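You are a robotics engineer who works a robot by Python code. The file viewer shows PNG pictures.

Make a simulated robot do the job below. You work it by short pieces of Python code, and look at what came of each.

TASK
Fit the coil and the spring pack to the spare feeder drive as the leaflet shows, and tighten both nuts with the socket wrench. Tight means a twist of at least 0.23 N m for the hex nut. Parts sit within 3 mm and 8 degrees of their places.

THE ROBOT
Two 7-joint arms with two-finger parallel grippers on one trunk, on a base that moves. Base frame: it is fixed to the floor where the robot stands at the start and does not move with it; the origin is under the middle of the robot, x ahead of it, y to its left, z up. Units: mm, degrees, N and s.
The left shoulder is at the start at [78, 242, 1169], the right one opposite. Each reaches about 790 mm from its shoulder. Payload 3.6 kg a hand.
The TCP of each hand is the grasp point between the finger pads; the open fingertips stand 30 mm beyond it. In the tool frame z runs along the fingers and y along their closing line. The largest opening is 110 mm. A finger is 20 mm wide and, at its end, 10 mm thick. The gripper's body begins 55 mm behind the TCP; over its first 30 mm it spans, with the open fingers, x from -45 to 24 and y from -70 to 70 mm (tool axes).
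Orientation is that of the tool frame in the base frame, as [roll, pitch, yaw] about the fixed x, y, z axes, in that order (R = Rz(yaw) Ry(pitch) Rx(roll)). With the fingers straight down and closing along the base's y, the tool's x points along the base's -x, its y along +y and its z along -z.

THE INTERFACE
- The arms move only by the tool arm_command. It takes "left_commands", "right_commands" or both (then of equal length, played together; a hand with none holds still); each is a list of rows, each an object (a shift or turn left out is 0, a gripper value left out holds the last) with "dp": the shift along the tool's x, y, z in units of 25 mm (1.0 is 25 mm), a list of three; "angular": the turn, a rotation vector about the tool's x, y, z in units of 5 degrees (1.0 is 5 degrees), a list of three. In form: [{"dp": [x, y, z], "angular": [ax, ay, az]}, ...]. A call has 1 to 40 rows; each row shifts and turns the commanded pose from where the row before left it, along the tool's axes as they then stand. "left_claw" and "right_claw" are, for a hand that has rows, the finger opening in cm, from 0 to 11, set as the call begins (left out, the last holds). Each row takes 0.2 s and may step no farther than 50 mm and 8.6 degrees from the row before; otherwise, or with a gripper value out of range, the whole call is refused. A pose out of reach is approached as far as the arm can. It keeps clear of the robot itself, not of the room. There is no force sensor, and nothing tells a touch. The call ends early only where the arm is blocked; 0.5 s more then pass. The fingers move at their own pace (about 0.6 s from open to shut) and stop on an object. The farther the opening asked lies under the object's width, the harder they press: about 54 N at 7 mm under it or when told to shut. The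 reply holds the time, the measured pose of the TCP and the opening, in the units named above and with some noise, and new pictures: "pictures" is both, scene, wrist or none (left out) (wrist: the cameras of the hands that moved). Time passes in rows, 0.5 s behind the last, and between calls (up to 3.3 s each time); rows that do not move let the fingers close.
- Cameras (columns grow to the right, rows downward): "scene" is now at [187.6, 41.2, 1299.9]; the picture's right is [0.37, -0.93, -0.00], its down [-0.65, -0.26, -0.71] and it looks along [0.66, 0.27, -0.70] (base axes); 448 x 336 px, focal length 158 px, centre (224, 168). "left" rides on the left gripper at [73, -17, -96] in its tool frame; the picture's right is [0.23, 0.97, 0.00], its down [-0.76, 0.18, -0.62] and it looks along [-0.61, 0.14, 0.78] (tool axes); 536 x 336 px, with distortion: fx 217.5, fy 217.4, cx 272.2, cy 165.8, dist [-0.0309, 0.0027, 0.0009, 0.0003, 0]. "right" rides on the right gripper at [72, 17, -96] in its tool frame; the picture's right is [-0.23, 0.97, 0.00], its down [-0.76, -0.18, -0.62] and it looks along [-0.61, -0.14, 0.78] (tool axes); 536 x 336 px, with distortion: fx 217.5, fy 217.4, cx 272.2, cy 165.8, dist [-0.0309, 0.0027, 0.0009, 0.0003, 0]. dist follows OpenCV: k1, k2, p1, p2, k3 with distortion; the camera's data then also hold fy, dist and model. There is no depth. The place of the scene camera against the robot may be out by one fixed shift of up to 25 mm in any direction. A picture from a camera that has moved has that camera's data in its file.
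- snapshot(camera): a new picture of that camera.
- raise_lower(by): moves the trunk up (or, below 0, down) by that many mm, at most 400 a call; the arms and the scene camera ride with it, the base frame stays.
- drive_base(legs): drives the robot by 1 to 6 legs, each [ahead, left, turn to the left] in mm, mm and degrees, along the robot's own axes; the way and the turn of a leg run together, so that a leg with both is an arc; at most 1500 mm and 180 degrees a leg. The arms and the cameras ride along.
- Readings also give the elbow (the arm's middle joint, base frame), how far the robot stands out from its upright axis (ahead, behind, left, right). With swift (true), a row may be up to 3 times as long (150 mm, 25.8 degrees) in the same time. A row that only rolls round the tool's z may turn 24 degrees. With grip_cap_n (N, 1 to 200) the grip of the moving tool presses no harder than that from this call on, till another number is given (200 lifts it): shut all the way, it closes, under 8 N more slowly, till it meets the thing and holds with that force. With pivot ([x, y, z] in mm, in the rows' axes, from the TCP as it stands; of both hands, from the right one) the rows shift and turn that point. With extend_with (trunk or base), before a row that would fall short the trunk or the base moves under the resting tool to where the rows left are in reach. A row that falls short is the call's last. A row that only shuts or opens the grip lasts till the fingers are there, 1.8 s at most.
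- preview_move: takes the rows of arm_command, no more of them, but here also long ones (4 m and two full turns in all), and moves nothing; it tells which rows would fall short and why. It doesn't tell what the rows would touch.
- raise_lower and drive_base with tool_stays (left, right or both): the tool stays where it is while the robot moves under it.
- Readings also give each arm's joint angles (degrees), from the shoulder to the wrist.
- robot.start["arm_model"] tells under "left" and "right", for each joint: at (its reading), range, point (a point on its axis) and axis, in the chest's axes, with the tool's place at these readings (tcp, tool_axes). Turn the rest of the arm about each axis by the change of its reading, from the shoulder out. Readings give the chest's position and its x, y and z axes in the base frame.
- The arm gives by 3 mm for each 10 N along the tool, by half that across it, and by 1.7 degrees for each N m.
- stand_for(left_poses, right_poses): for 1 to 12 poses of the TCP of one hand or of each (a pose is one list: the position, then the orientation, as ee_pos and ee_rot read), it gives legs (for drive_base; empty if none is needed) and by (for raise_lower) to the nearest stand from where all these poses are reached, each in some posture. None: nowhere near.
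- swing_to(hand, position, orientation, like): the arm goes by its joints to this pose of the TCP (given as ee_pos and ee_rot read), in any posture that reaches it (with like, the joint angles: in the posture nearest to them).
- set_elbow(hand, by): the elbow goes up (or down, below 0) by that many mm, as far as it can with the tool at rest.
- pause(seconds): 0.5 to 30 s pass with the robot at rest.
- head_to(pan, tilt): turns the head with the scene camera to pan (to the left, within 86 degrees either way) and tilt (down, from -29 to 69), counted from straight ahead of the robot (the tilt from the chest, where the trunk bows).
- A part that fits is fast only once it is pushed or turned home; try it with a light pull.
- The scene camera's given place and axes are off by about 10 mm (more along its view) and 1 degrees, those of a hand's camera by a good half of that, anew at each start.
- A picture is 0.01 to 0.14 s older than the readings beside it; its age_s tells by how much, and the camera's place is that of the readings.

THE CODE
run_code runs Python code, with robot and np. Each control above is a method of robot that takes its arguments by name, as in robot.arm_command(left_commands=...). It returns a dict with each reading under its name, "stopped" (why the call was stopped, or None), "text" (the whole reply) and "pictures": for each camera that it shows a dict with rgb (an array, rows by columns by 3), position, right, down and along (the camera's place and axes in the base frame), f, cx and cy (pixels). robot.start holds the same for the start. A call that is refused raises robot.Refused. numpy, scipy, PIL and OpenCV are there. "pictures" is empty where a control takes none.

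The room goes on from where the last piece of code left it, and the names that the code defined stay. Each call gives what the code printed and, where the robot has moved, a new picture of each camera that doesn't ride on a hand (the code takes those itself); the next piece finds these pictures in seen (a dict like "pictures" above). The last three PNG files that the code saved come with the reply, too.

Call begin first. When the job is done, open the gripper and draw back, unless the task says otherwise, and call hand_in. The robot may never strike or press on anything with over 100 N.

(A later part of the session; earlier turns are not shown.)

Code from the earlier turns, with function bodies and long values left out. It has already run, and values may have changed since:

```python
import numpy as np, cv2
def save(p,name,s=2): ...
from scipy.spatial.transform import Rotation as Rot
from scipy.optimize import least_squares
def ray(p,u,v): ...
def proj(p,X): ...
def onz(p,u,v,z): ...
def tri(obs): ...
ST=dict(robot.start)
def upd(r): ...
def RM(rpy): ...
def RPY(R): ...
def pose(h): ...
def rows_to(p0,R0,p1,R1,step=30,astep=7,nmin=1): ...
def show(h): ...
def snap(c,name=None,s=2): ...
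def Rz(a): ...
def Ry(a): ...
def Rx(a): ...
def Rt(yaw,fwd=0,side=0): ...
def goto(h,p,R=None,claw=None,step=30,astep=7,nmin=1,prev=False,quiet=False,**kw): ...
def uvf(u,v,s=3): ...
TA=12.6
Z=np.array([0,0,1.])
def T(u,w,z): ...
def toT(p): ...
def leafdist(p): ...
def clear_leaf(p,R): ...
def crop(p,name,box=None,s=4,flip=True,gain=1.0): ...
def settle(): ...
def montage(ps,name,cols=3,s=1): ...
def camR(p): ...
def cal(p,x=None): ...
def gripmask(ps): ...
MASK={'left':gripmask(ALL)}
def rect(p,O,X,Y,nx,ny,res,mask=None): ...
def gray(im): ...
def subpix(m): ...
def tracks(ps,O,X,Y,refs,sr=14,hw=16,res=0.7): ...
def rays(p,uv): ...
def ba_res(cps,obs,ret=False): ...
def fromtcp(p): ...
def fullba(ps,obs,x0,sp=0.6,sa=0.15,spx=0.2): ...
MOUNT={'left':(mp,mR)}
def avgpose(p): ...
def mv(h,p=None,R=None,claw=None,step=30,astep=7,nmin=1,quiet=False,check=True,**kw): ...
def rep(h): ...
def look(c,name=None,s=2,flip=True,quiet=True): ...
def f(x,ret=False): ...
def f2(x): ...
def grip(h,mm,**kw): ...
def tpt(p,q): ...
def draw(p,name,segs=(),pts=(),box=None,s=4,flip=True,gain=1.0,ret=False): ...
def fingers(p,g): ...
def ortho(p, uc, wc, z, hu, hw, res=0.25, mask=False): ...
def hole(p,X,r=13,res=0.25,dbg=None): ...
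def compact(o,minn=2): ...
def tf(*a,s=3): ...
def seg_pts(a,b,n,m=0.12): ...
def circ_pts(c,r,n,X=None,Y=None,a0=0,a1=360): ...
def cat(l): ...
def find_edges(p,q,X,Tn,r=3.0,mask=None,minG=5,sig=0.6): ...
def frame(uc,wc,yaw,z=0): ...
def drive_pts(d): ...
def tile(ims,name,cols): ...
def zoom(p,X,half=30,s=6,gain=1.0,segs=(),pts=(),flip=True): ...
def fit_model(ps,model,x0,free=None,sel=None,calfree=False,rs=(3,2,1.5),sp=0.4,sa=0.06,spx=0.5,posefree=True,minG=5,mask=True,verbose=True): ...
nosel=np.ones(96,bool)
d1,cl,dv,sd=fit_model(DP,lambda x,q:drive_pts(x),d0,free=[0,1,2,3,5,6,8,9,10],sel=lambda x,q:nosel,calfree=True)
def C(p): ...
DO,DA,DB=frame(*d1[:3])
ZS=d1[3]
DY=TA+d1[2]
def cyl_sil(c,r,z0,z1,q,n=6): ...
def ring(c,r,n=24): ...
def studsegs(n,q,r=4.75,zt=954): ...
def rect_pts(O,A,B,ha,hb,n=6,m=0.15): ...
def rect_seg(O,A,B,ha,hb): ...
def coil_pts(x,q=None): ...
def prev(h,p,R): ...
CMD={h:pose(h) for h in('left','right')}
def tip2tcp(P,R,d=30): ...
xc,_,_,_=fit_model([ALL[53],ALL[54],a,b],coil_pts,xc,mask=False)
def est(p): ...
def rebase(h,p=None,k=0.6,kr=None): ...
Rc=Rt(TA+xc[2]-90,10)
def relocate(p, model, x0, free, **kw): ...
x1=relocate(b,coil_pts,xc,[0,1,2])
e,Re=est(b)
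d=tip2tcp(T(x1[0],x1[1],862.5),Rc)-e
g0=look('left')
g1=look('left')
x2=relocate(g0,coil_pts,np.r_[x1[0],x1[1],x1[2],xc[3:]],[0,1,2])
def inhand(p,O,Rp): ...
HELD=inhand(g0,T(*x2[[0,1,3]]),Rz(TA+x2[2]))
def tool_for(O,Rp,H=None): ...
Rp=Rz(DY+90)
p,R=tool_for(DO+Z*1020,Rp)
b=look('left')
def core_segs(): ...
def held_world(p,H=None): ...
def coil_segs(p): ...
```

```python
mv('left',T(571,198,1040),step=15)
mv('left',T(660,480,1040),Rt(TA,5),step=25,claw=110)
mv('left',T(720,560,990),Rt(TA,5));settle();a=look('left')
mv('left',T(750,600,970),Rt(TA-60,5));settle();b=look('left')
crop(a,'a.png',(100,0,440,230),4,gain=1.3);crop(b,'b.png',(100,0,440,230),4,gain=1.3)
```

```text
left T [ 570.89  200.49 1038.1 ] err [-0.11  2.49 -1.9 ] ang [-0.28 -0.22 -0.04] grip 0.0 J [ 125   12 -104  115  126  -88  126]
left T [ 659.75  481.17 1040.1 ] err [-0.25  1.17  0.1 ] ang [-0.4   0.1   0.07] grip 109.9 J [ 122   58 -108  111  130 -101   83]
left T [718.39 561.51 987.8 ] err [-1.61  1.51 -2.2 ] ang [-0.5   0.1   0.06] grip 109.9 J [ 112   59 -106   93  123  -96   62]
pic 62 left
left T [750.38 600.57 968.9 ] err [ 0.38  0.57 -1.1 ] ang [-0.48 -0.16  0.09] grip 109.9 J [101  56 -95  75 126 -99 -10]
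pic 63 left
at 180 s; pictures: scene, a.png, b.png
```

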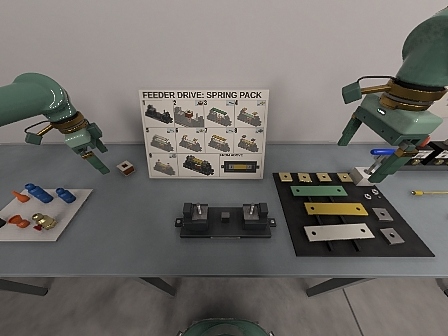

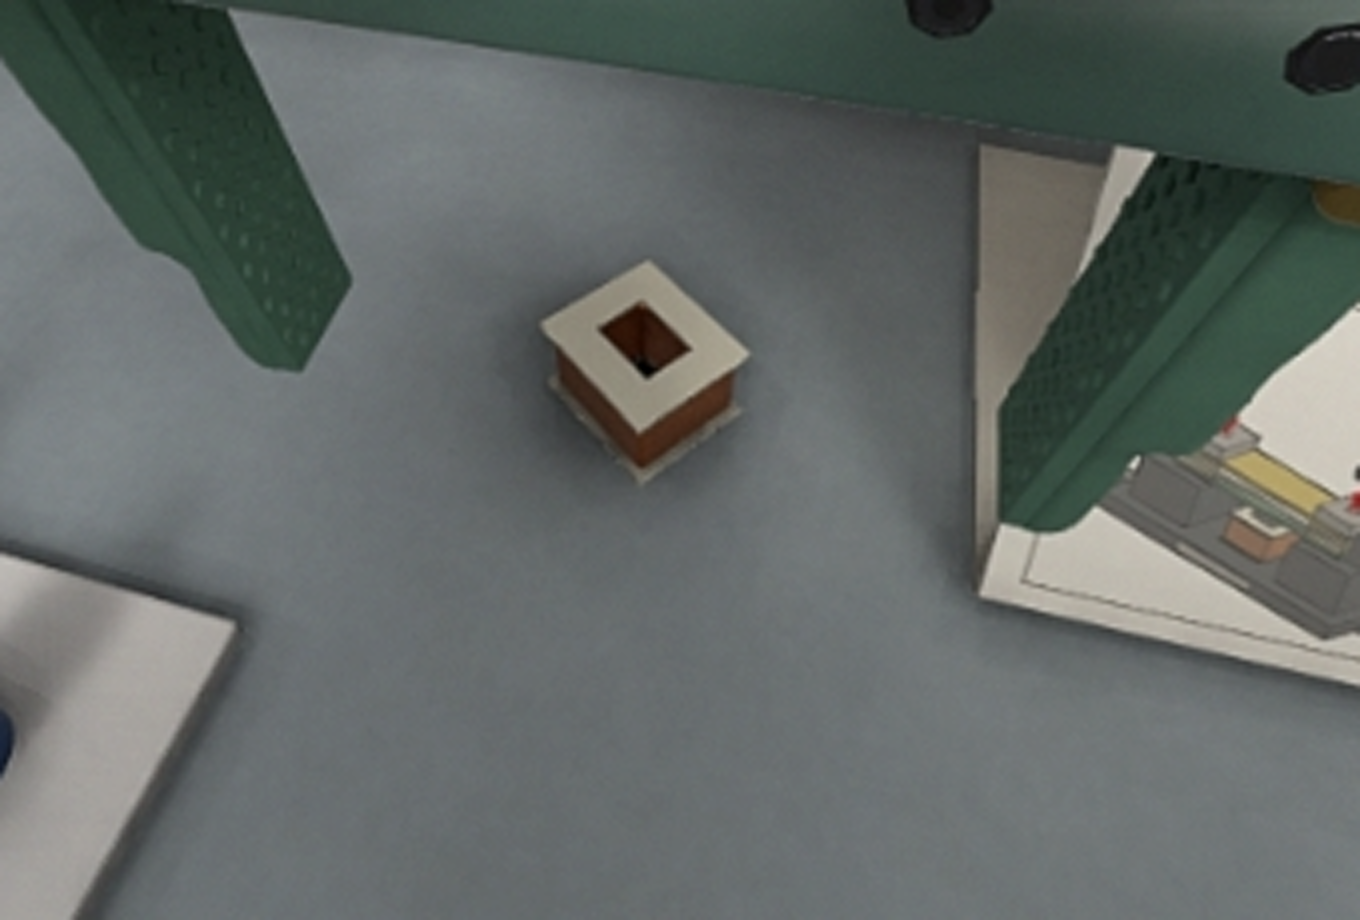

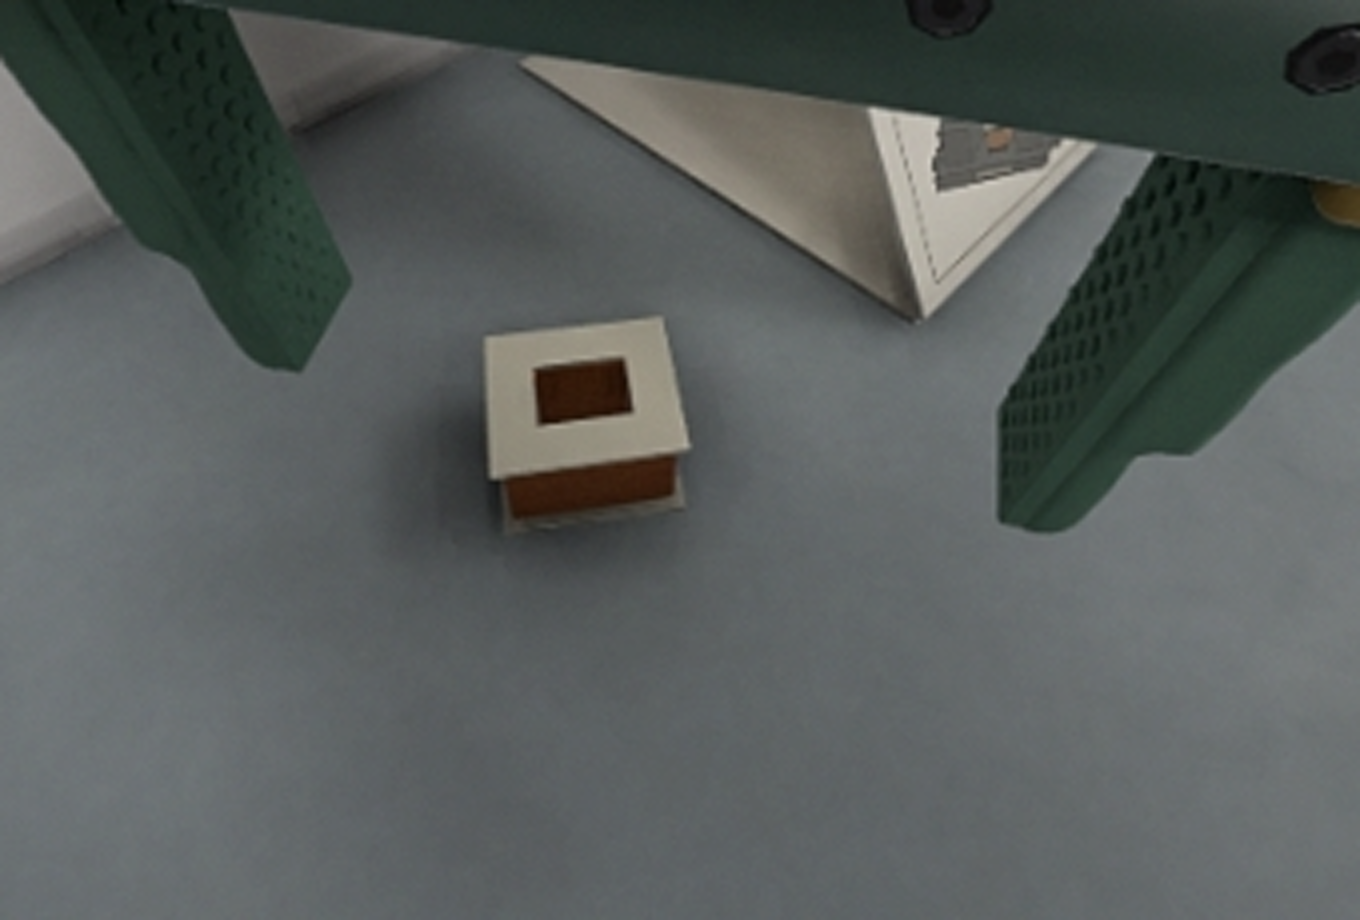

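```python
def uvc(x,y,box=(100,0,440,230),s=4): return (box[2]-x/s-0.5,box[3]-y/s-0.5)
cs=[toT(onz(C(b),*uvc(*q),879.6)) for q in[(484,337),(662,316),(691,448),(490,478)]];print(cs)
cc=np.mean(cs,0);dd=cs[0]+cs[3]-cs[1]-cs[2];print(cc,np.degrees(np.arctan2(dd[1],dd[0])))
xc2,_,_,_=fit_model([a,b],coil_pts,np.r_[cc[0],cc[1],np.degrees(np.arctan2(dd[1],dd[0])),xc[3:]],free=[0,1,2,3],mask=False)
Rc=Rt(TA+xc2[2],0)
mv('left',T(xc2[0]-20,xc2[1]+10,975),Rc,claw=62)
mv('left',tip2tcp(T(xc2[0],xc2[1],895),Rc),Rc,step=12); settle(); b2=look('left')
def servo_rebase(h,p,model,xw,free=(0,1,2),**kw):
    # shift the believed commanded pose so that the object, seen in p, lies at its model place xw
    x=relocate(p,model,xw,list(free),**kw); e,Re=est(p)
    true=e+T(xw[0]-x[0],xw[1]-x[1],0)
    c,Rc_=CMD[h]; d=true-c; d[2]*=0.5
    CMD[h]=(c+d,Rc_); print('servo rebase',toT(d),'dyaw',x[2]-xw[2]); return x
servo_rebase('left',b2,coil_pts,xc2)
mv('left',tip2tcp(T(xc2[0],xc2[1],858),Rc),Rc,step=6); settle(); b3=look('left')
x1=servo_rebase('left',b3,coil_pts,xc2)
draw(b3,'a.png',fingers(b3,b3['grip']),coil_pts(x1)[0],box=(160,40,380,220),s=6,gain=1.3)
```

```text
[array([821.72, 585.25, 879.6 ]), array([793.96, 548.24, 879.6 ]), array([761.81, 572.42, 879.6 ]), array([789.1 , 609.66, 879.6 ])]
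[791.65 578.89 879.6 ] 53.448051694515776
fit [791.53 578.91  52.93 879.54  23.11  20.41  11.35   8.34] sd [0.47 0.36 0.41 0.62] n 96 med px 0.08
left T [771.02 588.38 973.9 ] err [-0.51 -0.54 -1.1 ] ang [-0.06 -0.08 -0.03] grip 62.2 J [ 111   47 -114   67  132  -95   99]
left T [791.11 579.69 924.4 ] err [-0.42  0.77 -0.6 ] ang [-0.08  0.06 -0.13] grip 62.2 J [ 103   41 -112   59  130  -90   94]
pic 64 left
fit [791.62 579.59  52.99 879.54  23.11  20.41  11.35   8.34] sd [0.09 0.09 0.45] n 48 med px 0.3
servo rebase [ 0.07  0.23 -0.25] dyaw 0.054815716519954094
left T [791.71 578.73 886.4 ] err [ 0.19 -0.18 -1.6 ] ang [-0.22  0.04 -0.13] grip 62.2 J [  99   40 -111   56  127  -85   92]
pic 65 left
fit [791.33 578.4   53.16 879.54  23.11  20.41  11.35   8.34] sd [0.09 0.09 0.44] n 46 med px 0.34
servo rebase [ 0.95  0.82 -0.26] dyaw 0.22224774812702464
at 188 s; pictures: scene, a.png
```

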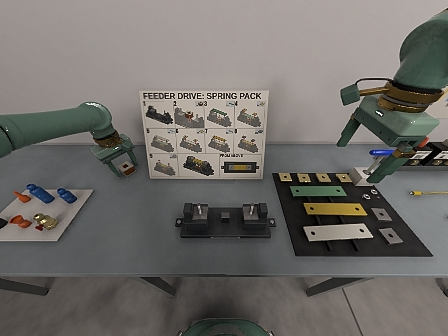

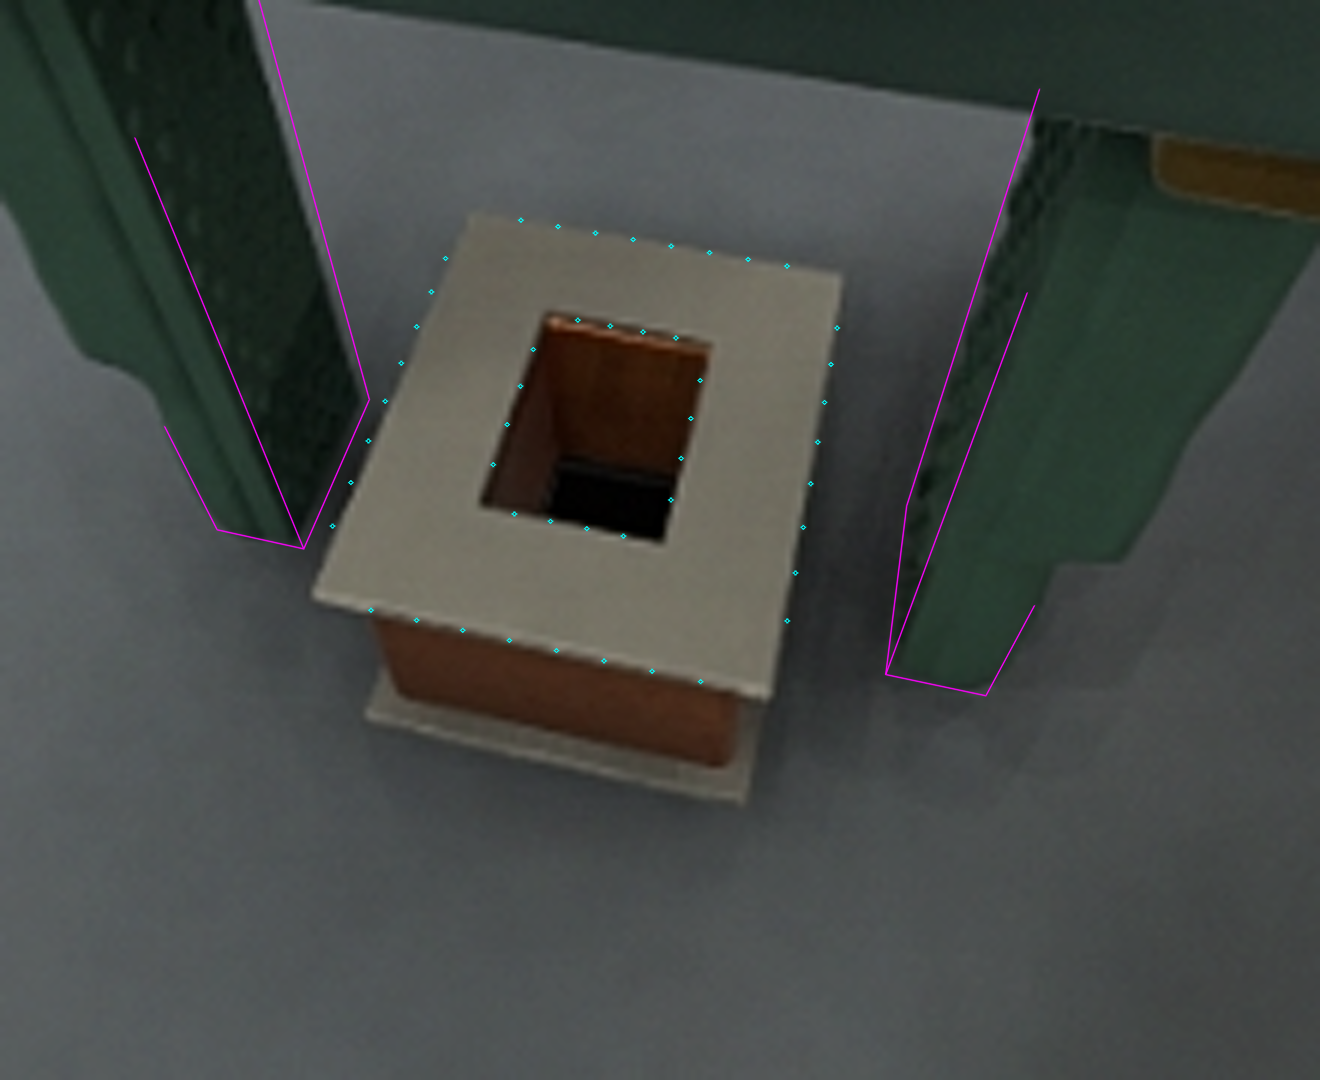

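```python
mv('left',tip2tcp(T(xc2[0],xc2[1],858),Rc),Rc)
grip('left',0,grip_cap_n=40); settle(); rep('left'); g0=look('left')
x2=relocate(g0,coil_pts,x1,[0,1,2,3]);x2=relocate(g0,coil_pts,x1,[0,1,2])
HELD=inhand(g0,T(*x2[[0,1,3]]),Rz(TA+x2[2])); print(HELD[0],RPY(HELD[1]))
def held_fit(p,local,H=None,free=(0,1,2,3,4,5),rs=(3,2,1.5),mask=False,sel=None,minG=5):
    H=HELD if H is None else H
    e,Re=est(p);X0,T0=local
    def model(x,q):
        R=Re@H[1]@Rot.from_rotvec(np.radians(x[3:])).as_matrix();O=e+Re@(H[0]+H[1]@x[:3])
        return O+X0@R.T,T0@R.T
    x,_,_,sd=fit_model([p],model,np.zeros(6),free=list(free),posefree=False,mask=mask,rs=rs,sel=sel,minG=minG)
    return (H[0]+H[1]@x[:3],H[1]@Rot.from_rotvec(np.radians(x[3:])).as_matrix()),x
ex,ey,ez=np.eye(3)
COIL=cat(rect_pts(np.zeros(3),ex,ey,xc[4],xc[5],8)+rect_pts(np.zeros(3),ex,ey,xc[6],xc[7],4,0.2))
held_fit(g0,COIL)
P=CMD['left'][0]
mv('left',P+Z*7,step=3); g1=look('left'); held_fit(g1,COIL)
upd(robot.pause(seconds=3)); rep('left'); g2=look('left'); held_fit(g2,COIL)
mv('left',T(760,565,895),step=5); g3=look('left'); held_fit(g3,COIL)
tile([draw(p,None,(),(),box=(190,40,350,200),s=4,gain=1.3,ret=True) for p in(g0,g1,g2,g3)],'a.png',2)
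```

```text
left T [791.81 579.63 888.6 ] err [0.29 0.72 0.6 ] ang [-0.14 -0.02 -0.13] grip 62.2 J [  99   40 -112   57  127  -85   92]
left grip 39.6
left T [791.64 577.93 888.9 ] err [ 0.11 -0.99  0.9 ] ang [-0.14 -0.02 -0.13] grip 39.6 J [  99   40 -111   57  127  -85   92]
pic 66 left
fit [791.29 579.07  53.59 879.56  23.11  20.41  11.35   8.34] sd [0.13 0.24 0.46 0.39] n 42 med px 0.26
fit [791.31 579.09  53.67 879.54  23.11  20.41  11.35   8.34] sd [0.1  0.09 0.46] n 43 med px 0.3
[-0.64  0.32  8.39] [-179.91    0.12  179.16]
fit [ 1.1   0.3  -1.87 -1.02 -2.17 -0.84] sd [0.3  0.1  0.5  1.14 0.54 0.48] n 42 med px 0.16
left T [791.17 579.06 892.4 ] err [-0.35  0.14 -2.6 ] ang [-0.16  0.12 -0.13] grip 39.6 J [  99   41 -111   57  127  -86   93]
pic 67 left
fit [ 1.06  0.3  -1.83 -1.17 -2.22 -0.9 ] sd [0.31 0.1  0.53 1.28 0.57 0.49] n 39 med px 0.18
left T [791.17 579.06 892.1 ] err [-0.35  0.14 -2.9 ] ang [-0.16  0.12 -0.03] grip 39.6 J [  99   41 -111   57  127  -86   93]
pic 68 left
fit [ 1.06  0.3  -1.83 -1.12 -2.25 -0.9 ] sd [0.31 0.1  0.53 1.28 0.57 0.49] n 39 med px 0.18
left T [760.14 565.4  893.3 ] err [ 0.14  0.4  -1.7 ] ang [-0.14 -0.02 -0.03] grip 39.6 J [ 105   46 -117   72  125  -83  100]
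pic 69 left
fit [ 1.12  0.3  -1.92 -0.95 -2.31 -0.93] sd [0.3  0.1  0.5  1.14 0.55 0.48] n 42 med px 0.15
at 197 s; pictures: scene, a.png
```

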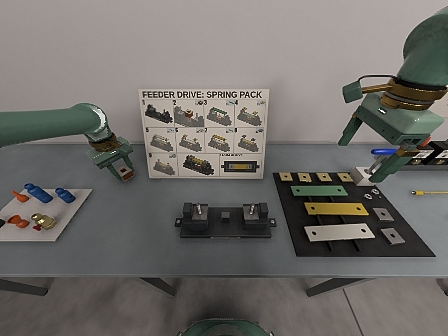

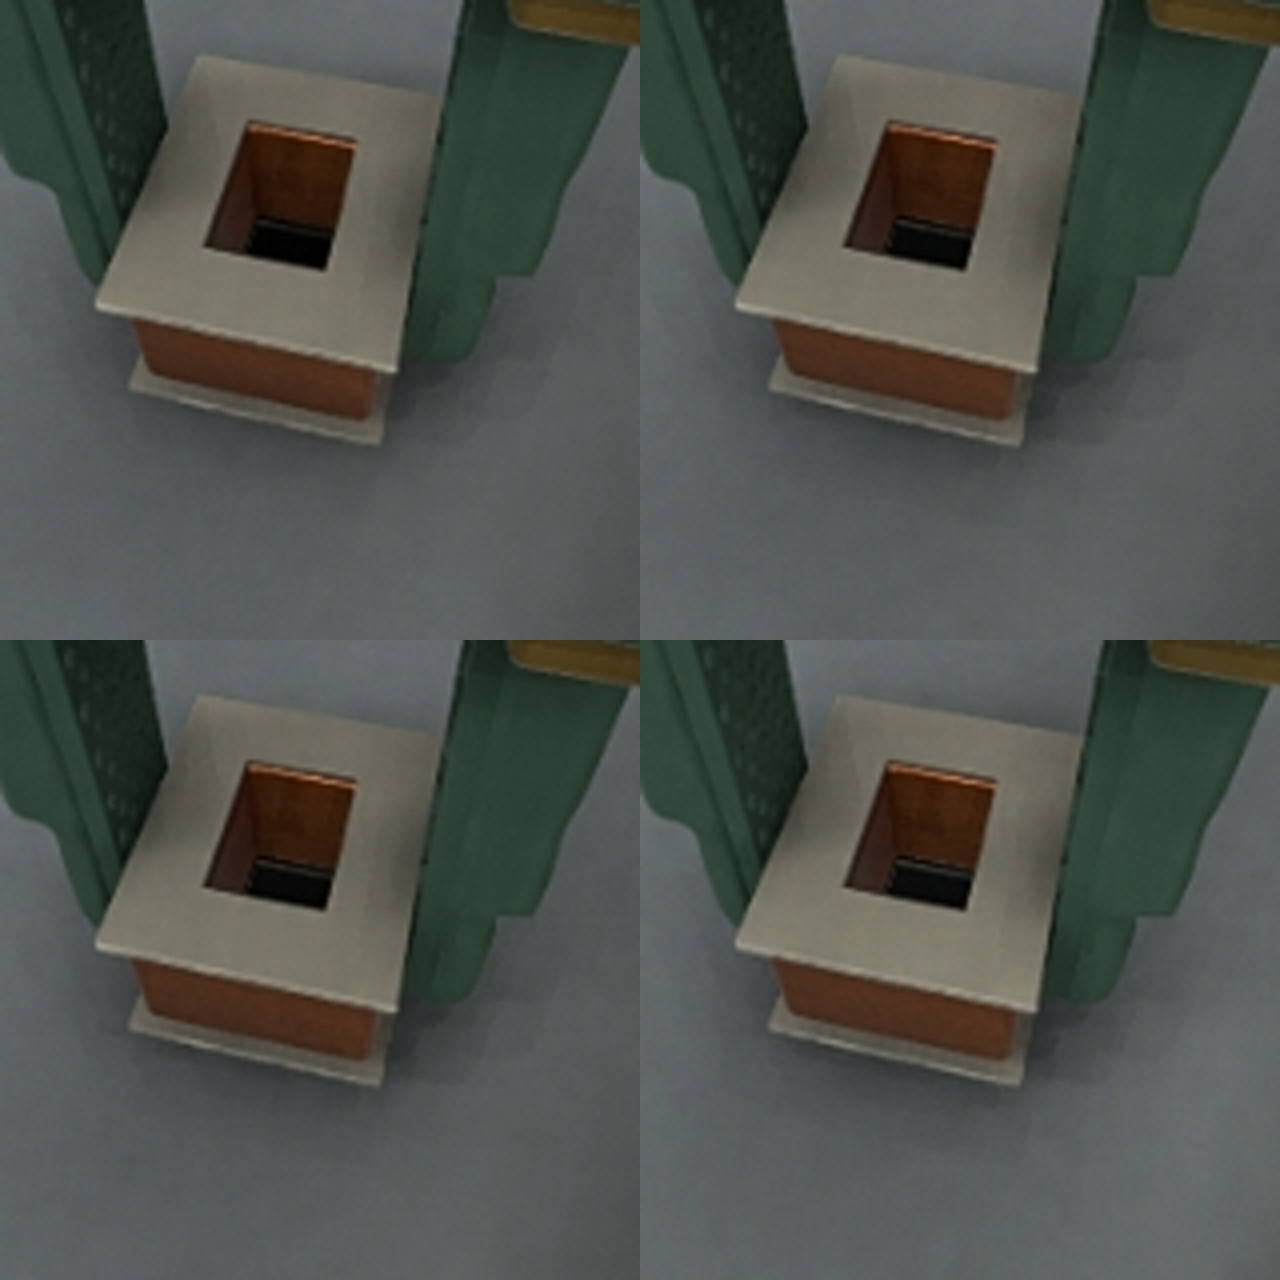

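```python
mv('left',T(680,520,896),step=15); g4=look('left'); held_fit(g4,COIL)
mv('left',T(640,470,896),Rt(TA-20),step=8,astep=5); g5=look('left'); held_fit(g5,COIL)
mv('left',T(620,450,896),Rt(DY-90),step=8,astep=5); g6=look('left'); held_fit(g6,COIL)
tile([draw(p,None,(),(),box=(190,40,350,200),s=4,gain=1.3,ret=True) for p in(g3,g4,g5,g6)],'a.png',2)
```

```text
left T [681.48 519.24 894.5 ] err [ 1.48 -0.76 -1.5 ] ang [-0.14 -0.02 -0.03] grip 39.6 J [ 110   55 -120  100  116  -80  119]
pic 70 left
fit [ 1.11  0.29 -1.87 -1.04 -2.25 -0.94] sd [0.3  0.1  0.5  1.15 0.55 0.48] n 43 med px 0.18
left T [640.11 470.29 892.8 ] err [ 0.11  0.29 -3.2 ] ang [ 0.09 -0.03 -0.  ] grip 39.6 J [ 105   55 -114  111  111  -85   61]
pic 71 left
fit [ 0.94  0.18 -1.72 -1.11 -2.53 -1.08] sd [0.32 0.11 0.53 1.18 0.58 0.49] n 45 med px 0.25
left T [620.42 448.67 894.8 ] err [ 0.42 -1.33 -1.2 ] ang [-0.1   0.   -0.01] grip 39.6 J [ 100   55 -108  116  109  -89   -2]
pic 72 left
fit [ 0.83  0.01 -1.41 -1.62 -2.14 -1.51] sd [0.36 0.14 0.61 1.08 0.61 0.44] n 46 med px 0.26
at 206 s; pictures: scene, a.png
```

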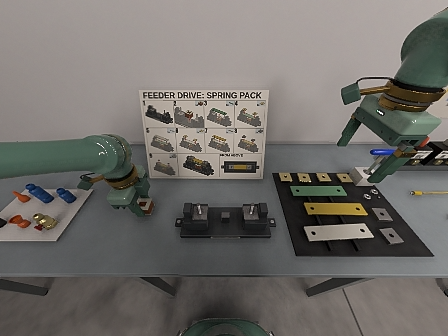

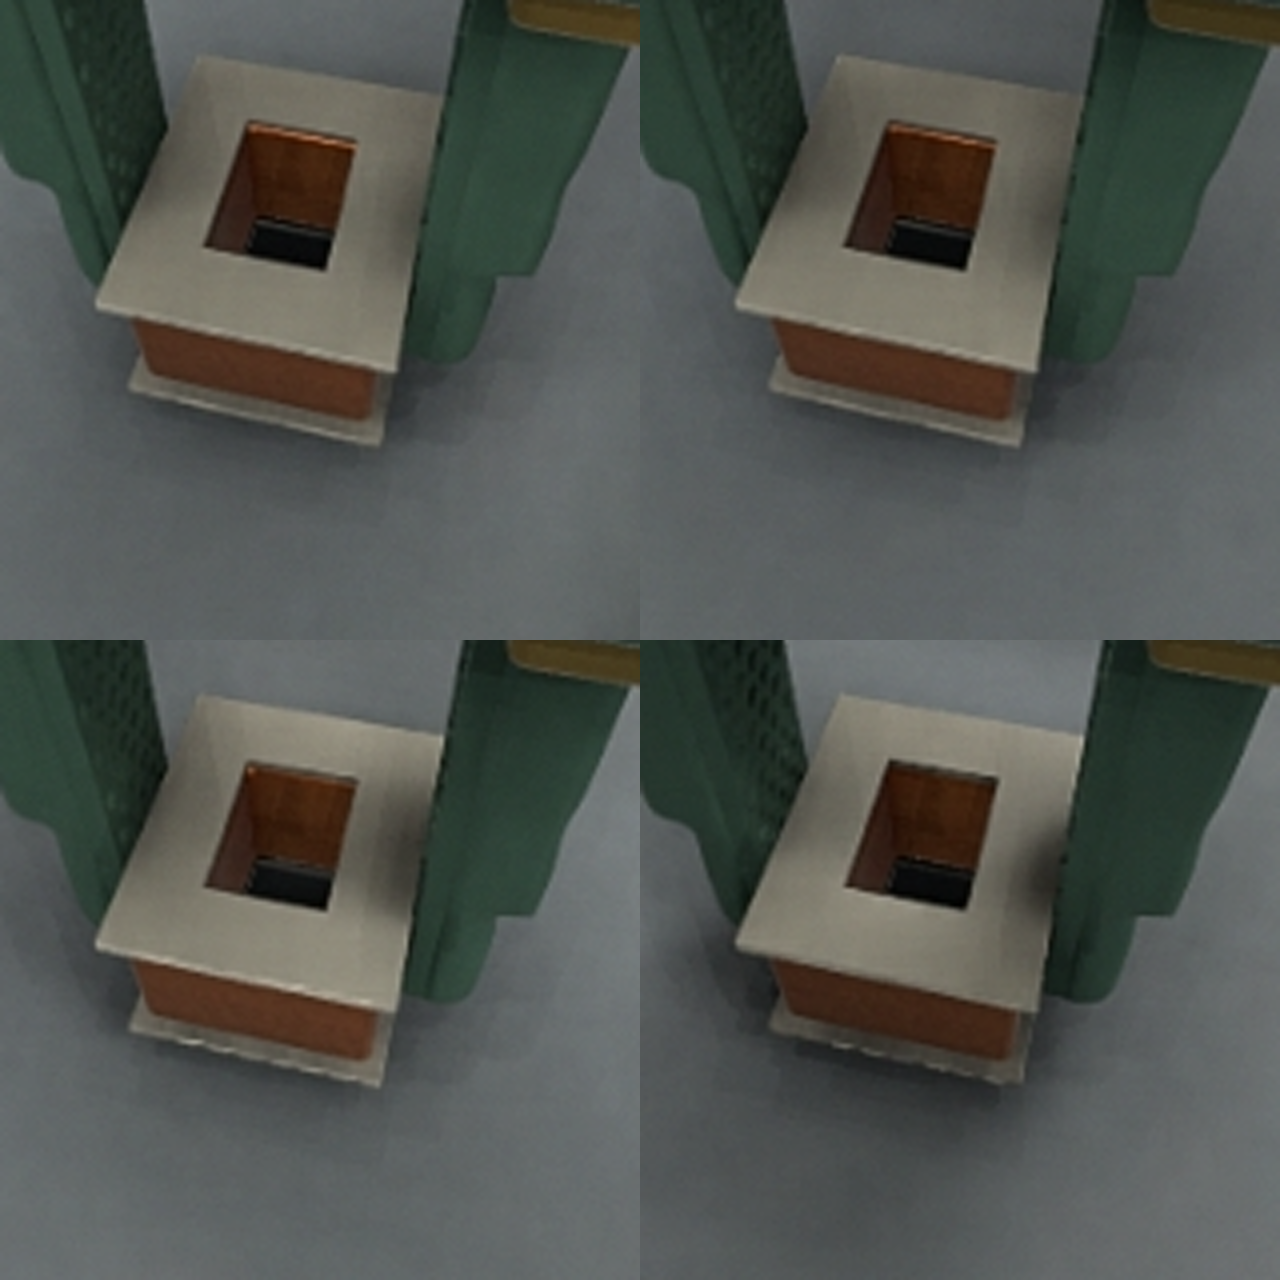

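```python
BODY={}
for h in('left','right'):
    m=np.zeros((336,536),np.uint8)
    poly={'left':[(0,336),(0,255),(18,220),(87,178),(470,237),(536,300),(536,336)],'right':[(0,336),(0,290),(110,250),(480,203),(536,255),(536,336)]}[h]
    cv2.fillPoly(m,[np.array(poly)],1);BODY[h]=m>0
def hullmask(q,boxes,pad=3):
    m=np.zeros((336,536),np.uint8)
    for B in boxes:
        B=np.array(B)
        if ((B-q['position'])@q['along']).min()<5: continue
        cv2.fillConvexPoly(m,cv2.convexHull(np.round(np.clip(proj(q,B),-2000,2000)).astype(np.int32)),1)
    return cv2.dilate(m,np.ones((2*pad+1,2*pad+1)))>0
def box(O,R,lo,hi): return np.array([O+R@np.array([x,y,z]) for x in(lo[0],hi[0]) for y in(lo[1],hi[1]) for z in(lo[2],hi[2])])
def finger_boxes(p):
    e,Re=est(p);g=p['grip']/2;o=[]
    for s_ in(-1,1):
        o.append(box(e,Re,(-10,s_*g,0),(10,s_*(g+10),30)));o.append(box(e,Re,(-10,s_*g,-50),(10,s_*(g+19),5)))
    return o
def drive_boxes():
    R=Rz(DY);o=[]
    for s_ in(-1,1):
        o.append(box(DO+DB*s_*68,R,(-4.5,-4.5,ZS),(4.5,4.5,954.5)));o.append(box(DO,R,(-13.5,s_*89,ZS),(13.5,s_*108,939)))
    return o
def occl(p,extra=(),fing=True,pad=2): return hullmask(C(p),(finger_boxes(p) if fing else [])+list(extra),pad)|BODY[p['cam']]
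def vis(q,X,m):
    uv=np.clip(np.round(proj(q,X)).astype(int),0,[535,335]);return ~m[uv[:,1],uv[:,0]]
def locate(p,X,Tn,m,sp=0.6,sa=0.08,rs=(3,2,1.5),spx=0.5,minG=4):
    p.pop('dv',None);q0=C(p);ok=vis(q0,X,m)
    _,_,dv,sd=fit_model([p],lambda x,q:(X,Tn),[0.],free=[],sel=lambda x,q:ok,mask=False,sp=sp,sa=sa,rs=rs,verbose=False,spx=spx,minG=minG)
    p['dv']=dv[0];p['used']=X[ok]
    print('locate n',ok.sum(),'shift',toT(camR(q0)@dv[0][:3]),'rot',toT(camR(q0)@dv[0][3:]),'sd',sd)
DX,DT=drive_pts(d1);DX=DX[nosel];DT=DT[nosel]
def held_box(p,ha,hb,th,H=None):
    O,R=held_world(p,H);return box(O,R,(-ha,-hb,-th),(ha,hb,0))
def chk(h,w,tol=1.5):
    if abs(ST[h+'_grip_width']-w)>tol: raise RuntimeError('grip changed: %s'%ST[h+'_grip_width'])
HELD,_=held_fit(g6,COIL,free=(0,1,5))
Rp=Rz(DY-90);p,R=tool_for(DO+Z*950,Rp);print(toT(p),RPY(R))
mv('left',T(685,400,902),R,step=8);chk('left',39.6)
mv('left',T(685,198,902),step=8);chk('left',39.6)
mv('left',T(685,198,958),step=5);chk('left',39.6)
mv('left',p,R,step=6);chk('left',39.6);settle()
b=look('left');locate(b,DX,DT,occl(b,[held_box(b,23.2,20.4,27.5)]+drive_boxes()));held_fit(b,COIL,free=(0,1,5))
draw(b,'a.png',coil_segs(b)+core_segs(),b['used'],box=(130,0,420,220),s=5,gain=1.4)
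```

```text
fit [ 0.1  -0.42  0.    0.    0.    0.  ] sd [0.09 0.1  0.48] n 43 med px 0.36
[576.18 198.68 958.39] [-179.91   -0.11  101.46]
left T [685.28 400.56 901.8 ] err [ 0.28  0.56 -0.2 ] ang [-0.02 -0.29  0.04] grip 39.6 J [  99   41 -105  100  114  -90   -6]
left T [686.81 195.59 901.1 ] err [ 1.81 -2.41 -0.9 ] ang [-0.02 -0.29  0.04] grip 39.6 J [  99    8 -104   81  119  -90    8]
left T [685.85 194.98 956.9 ] err [ 0.85 -3.02 -1.1 ] ang [-0.02 -0.39  0.04] grip 39.6 J [ 105    9 -102   83  126  -95   11]
left T [578.54 198.07 957.  ] err [ 2.36 -0.62 -1.39] ang [-0.21  0.12  0.04] grip 39.6 J [ 110   12 -105  108  122  -89   29]
pic 73 left
locate n 30 shift [-0.29 -0.7   0.15] rot [-0.04  0.01  0.03] sd [0.22 0.29 0.42 0.08 0.07 0.07]
fit [-0.91  0.24  0.    0.    0.    0.21] sd [0.1  0.1  0.49] n 41 med px 0.28
at 221 s; pictures: scene, a.png
```

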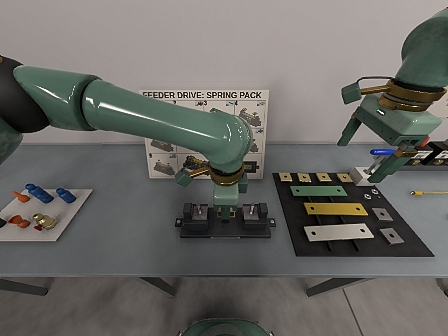

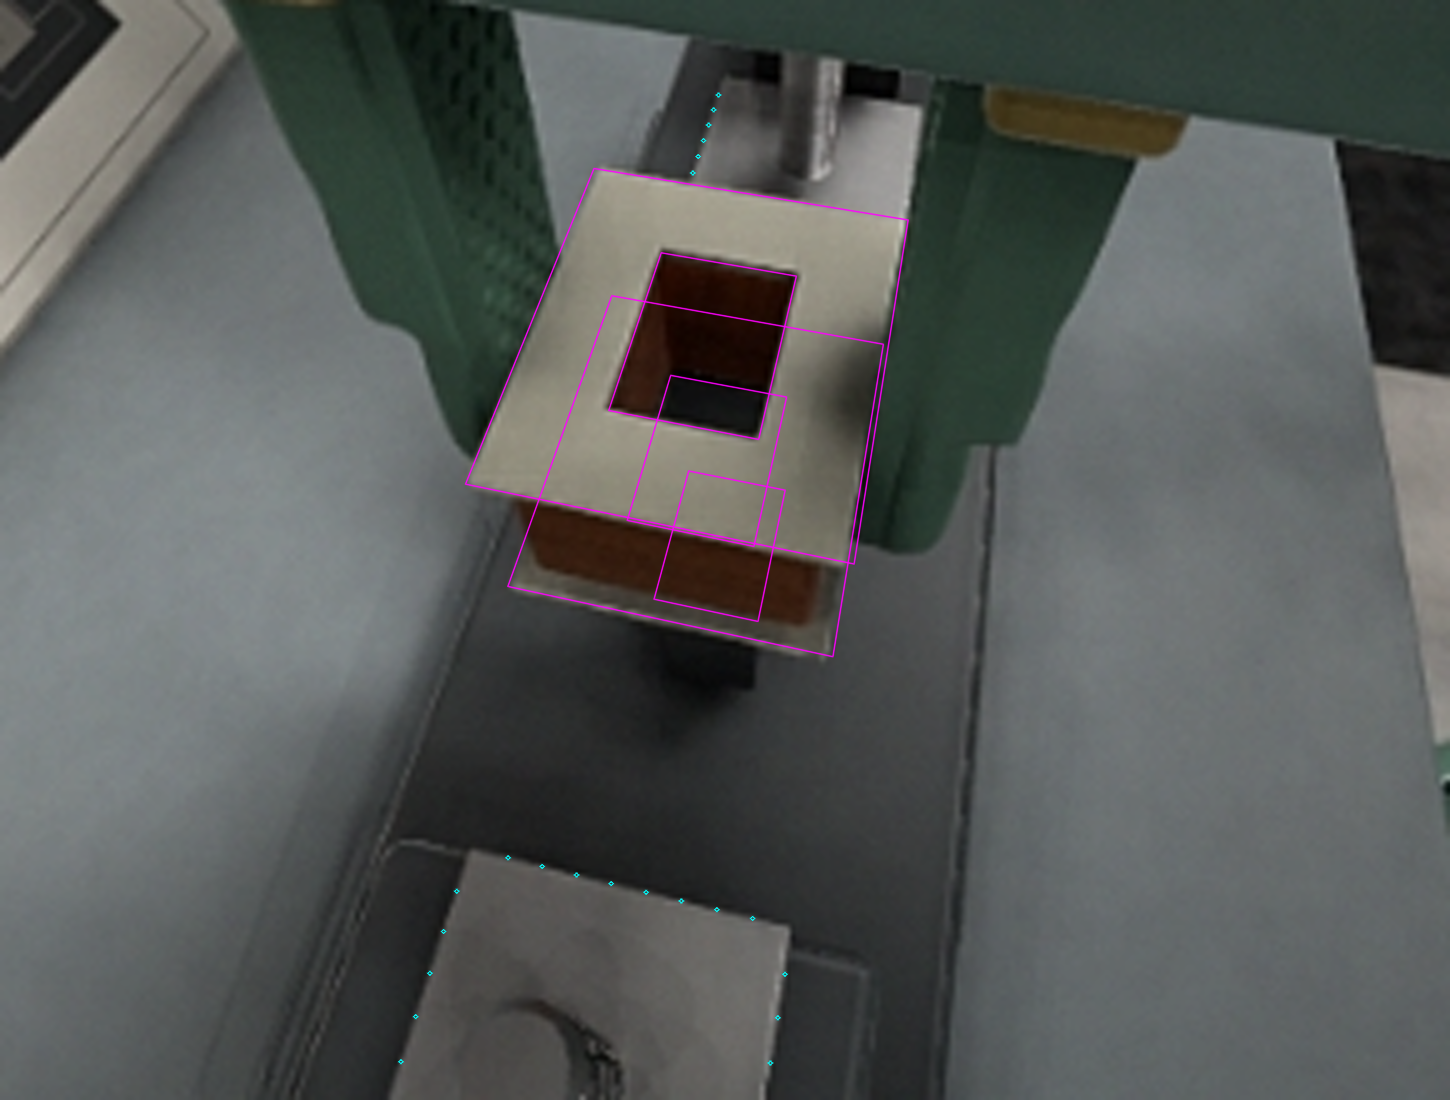

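```python
def fit_model(ps,model,x0,free=None,sel=None,calfree=False,rs=(3,2,1.5),sp=0.4,sa=0.06,spx=0.5,posefree=True,minG=5,mask=True,verbose=True):
    x=np.array(x0,float).copy(); free=list(range(len(x))) if free is None else list(free); nf=len(free);n=len(ps)
    A=[cal(avgpose(p)) for p in ps]; dv=np.array([p.get('dv',np.zeros(6)) for p in ps],float)
    def cams(dv): return [cal(a,d) for a,d in zip(A,dv)]
    def unpack(y):
        xx=x.copy();xx[free]=y[:nf]
        return xx,(y[nf:].reshape(n,6) if posefree else dv)
    for r in rs:
        E=[]
        for p,q in zip(ps,cams(dv)):
            X,Tn=model(x,q); e=find_edges(p,q,X,Tn,r,(MASK[p['cam']] if mask else None),minG)
            ok=e[2]&(sel(x,q) if sel else True);E.append((e[0],e[1],ok))
        def f(y):
            xx,d=unpack(y);out=[]
            for q,(uv,nn,ok) in zip(cams(d),E):
                X,_=model(xx,q);out.append(((proj(q,X)-uv)*nn).sum(1)[ok]/spx)
            out=np.concatenate(out);out=np.sign(out)*np.sqrt(np.log1p(out**2))
            o=[out]
            if posefree:o+=[(d[:,:3]/sp).ravel(),(d[:,3:]/sa).ravel()]
            return np.concatenate(o)
        y0=np.r_[x[free],dv.ravel() if posefree else []]
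        s=least_squares(lambda y:f(y-10),y0+10,max_nfev=25,diff_step=1e-6)
        x,dv=unpack(s.x-10)
    ne=sum(e[2].sum() for e in E)
    sd=np.sqrt(np.diag(np.linalg.pinv(s.jac.T@s.jac)))
    if verbose: print('fit',x,'sd',sd[:nf],'n',ne,'med px',np.round(np.median(np.abs(s.fun[:ne]))*spx,2))
    return x,None,dv,sd
HELD=(HELD[0],Rot.from_euler('xyz',[180,0,180],degrees=True).as_matrix())
locate(b,DX,DT,occl(b,[held_box(b,23.2,20.4,27.5)]+drive_boxes()))
HELD,_=held_fit(b,COIL,free=(0,1)); print(HELD)
held_fit(b,COIL,free=(0,1,2)); held_fit(b,COIL,free=(0,1,5))
def part_err(p,O,Rp,H=None):
    o,R=held_world(p,H);d=toT(o-O);a=toT(np.degrees(Rot.from_matrix(R@Rp.T).as_rotvec()));print('part at z %.1f'%o[2],'off',d,'ang',a);return d,a
part_err(b,DO+Z*950,Rp)
rebase('left',b,1.0)
mv('left',*tool_for(DO+Z*(899.3+27.5+3.5),Rp),step=4);settle()
b=look('left');locate(b,DX,DT,occl(b,[held_box(b,23.2,20.4,27.5)]+drive_boxes()));held_fit(b,COIL,free=(0,1));part_err(b,DO+Z*930.3,Rp)
draw(b,'a.png',coil_segs(b)+core_segs(),b['used'],box=(130,0,420,220),s=5,gain=1.4)
```

```text
locate n 30 shift [-0.29 -0.7   0.15] rot [-0.04  0.01  0.03] sd [0.22 0.29 0.42 0.08 0.07 0.07]
fit [-0.05 -0.03  0.    0.    0.    0.  ] sd [0.1 0.1] n 44 med px 0.45
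(array([-0.69, -0.13,  8.39]), array([[-1.,  0.,  0.],
       [ 0.,  1.,  0.],
       [ 0.,  0., -1.]]))
fit [-0.7  -0.21  1.03  0.    0.    0.  ] sd [0.24 0.13 0.39] n 40 med px 0.25
fit [0.04 0.04 0.   0.   0.   1.17] sd [0.1  0.1  0.49] n 41 med px 0.31
part at z 949.9 off [ 2.06 -1.55 -0.13] ang [-0.03  0.31 -0.89]
rebase left [ 2.12 -1.59 -0.13] [-0.14  0.23 -0.05]
left T [575.64 198.41 938.6 ] err [-0.55 -0.24 -0.09] ang [ 0.1  -0.1   0.19] grip 39.6 J [ 108   12 -107  108  119  -87   30]
pic 74 left
locate n 34 shift [ 0.04 -0.6  -0.66] rot [ 0.03 -0.    0.01] sd [0.19 0.22 0.24 0.07 0.07 0.07]
fit [ 0.08 -0.02  0.    0.    0.    0.  ] sd [0.11 0.1 ] n 45 med px 0.43
part at z 930.0 off [-0.05 -0.84 -0.33] ang [ 0.11 -0.14  0.17]
at 223 s; pictures: scene, a.png
```

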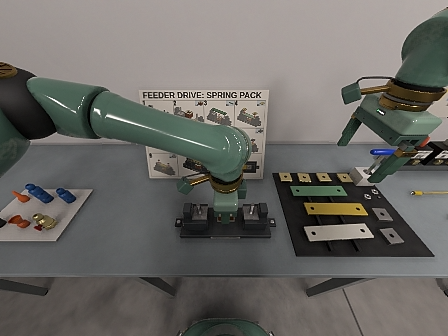

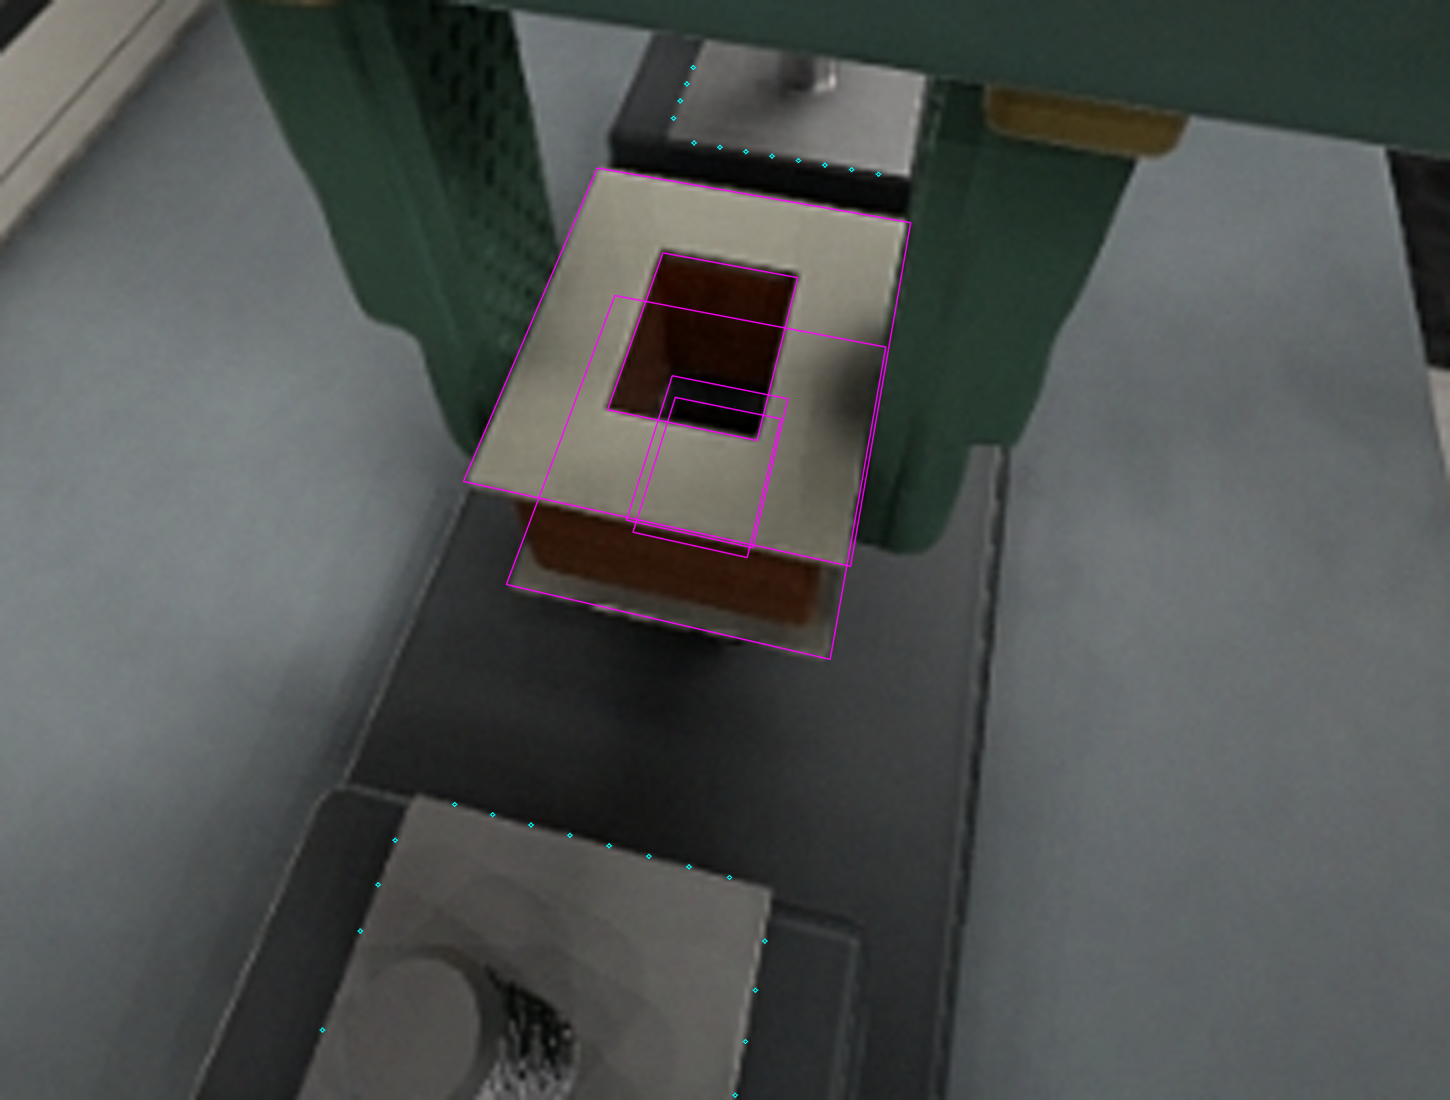

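```python
print('plate corners',tf((46,433,810),(40,1113,806)),tf((46,433,810),(44,427,985),), tf((50,403,865),(44,1095,735)))
HELD=(HELD[0],HELD[1]@Rz(0.6))
def step_coil(z,k=1.0,step=2):
    global b
    mv('left',*tool_for(DO+Z*z,Rp),step=step,quiet=True);settle();chk('left',39.6)
    b=look('left');locate(b,DX,DT,occl(b,[held_box(b,23.2,20.4,27.5)]+drive_boxes()));held_fit(b,COIL,free=(0,1));return part_err(b,DO+Z*z,Rp)
rebase('left',b,1.0)
step_coil(929.5)
rebase('left',b,0.7)
step_coil(921)
draw(b,'a.png',coil_segs(b)+core_segs(),b['used'],box=(130,0,420,220),s=5,gain=1.4)
```

```text
plate corners (array([564.59, 463.8 , 600.35]), [1.2, 1.2]) (array([534.21, 315.96, 875.82]), [1.9, 1.9]) (array([611.75,  -5.21, 723.36]), [1.2, 1.2])
rebase left [-0.08 -0.85 -0.32] [ 0.11 -0.14  0.17]
pic 75 left
locate n 36 shift [-0.87 -0.47 -0.34] rot [0.01 0.03 0.02] sd [0.2  0.22 0.24 0.07 0.07 0.07]
fit [ 0.09 -0.03  0.    0.    0.    0.  ] sd [0.1 0.1] n 43 med px 0.34
part at z 929.2 off [ 0.33 -0.18 -0.33] ang [ 0.05  0.   -0.12]
rebase left [ 0.33 -0.18 -0.33] [ 0.05  0.   -0.12]
pic 76 left
locate n 33 shift [-0.89 -1.27 -0.27] rot [0.   0.03 0.01] sd [0.19 0.21 0.23 0.07 0.08 0.08]
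fit [ 0.11 -0.03  0.    0.    0.    0.  ] sd [0.1 0.1] n 43 med px 0.35
part at z 920.6 off [ 0.33  0.22 -0.36] ang [ 0.13  0.14 -0.1 ]
at 226 s; pictures: scene, a.png
```

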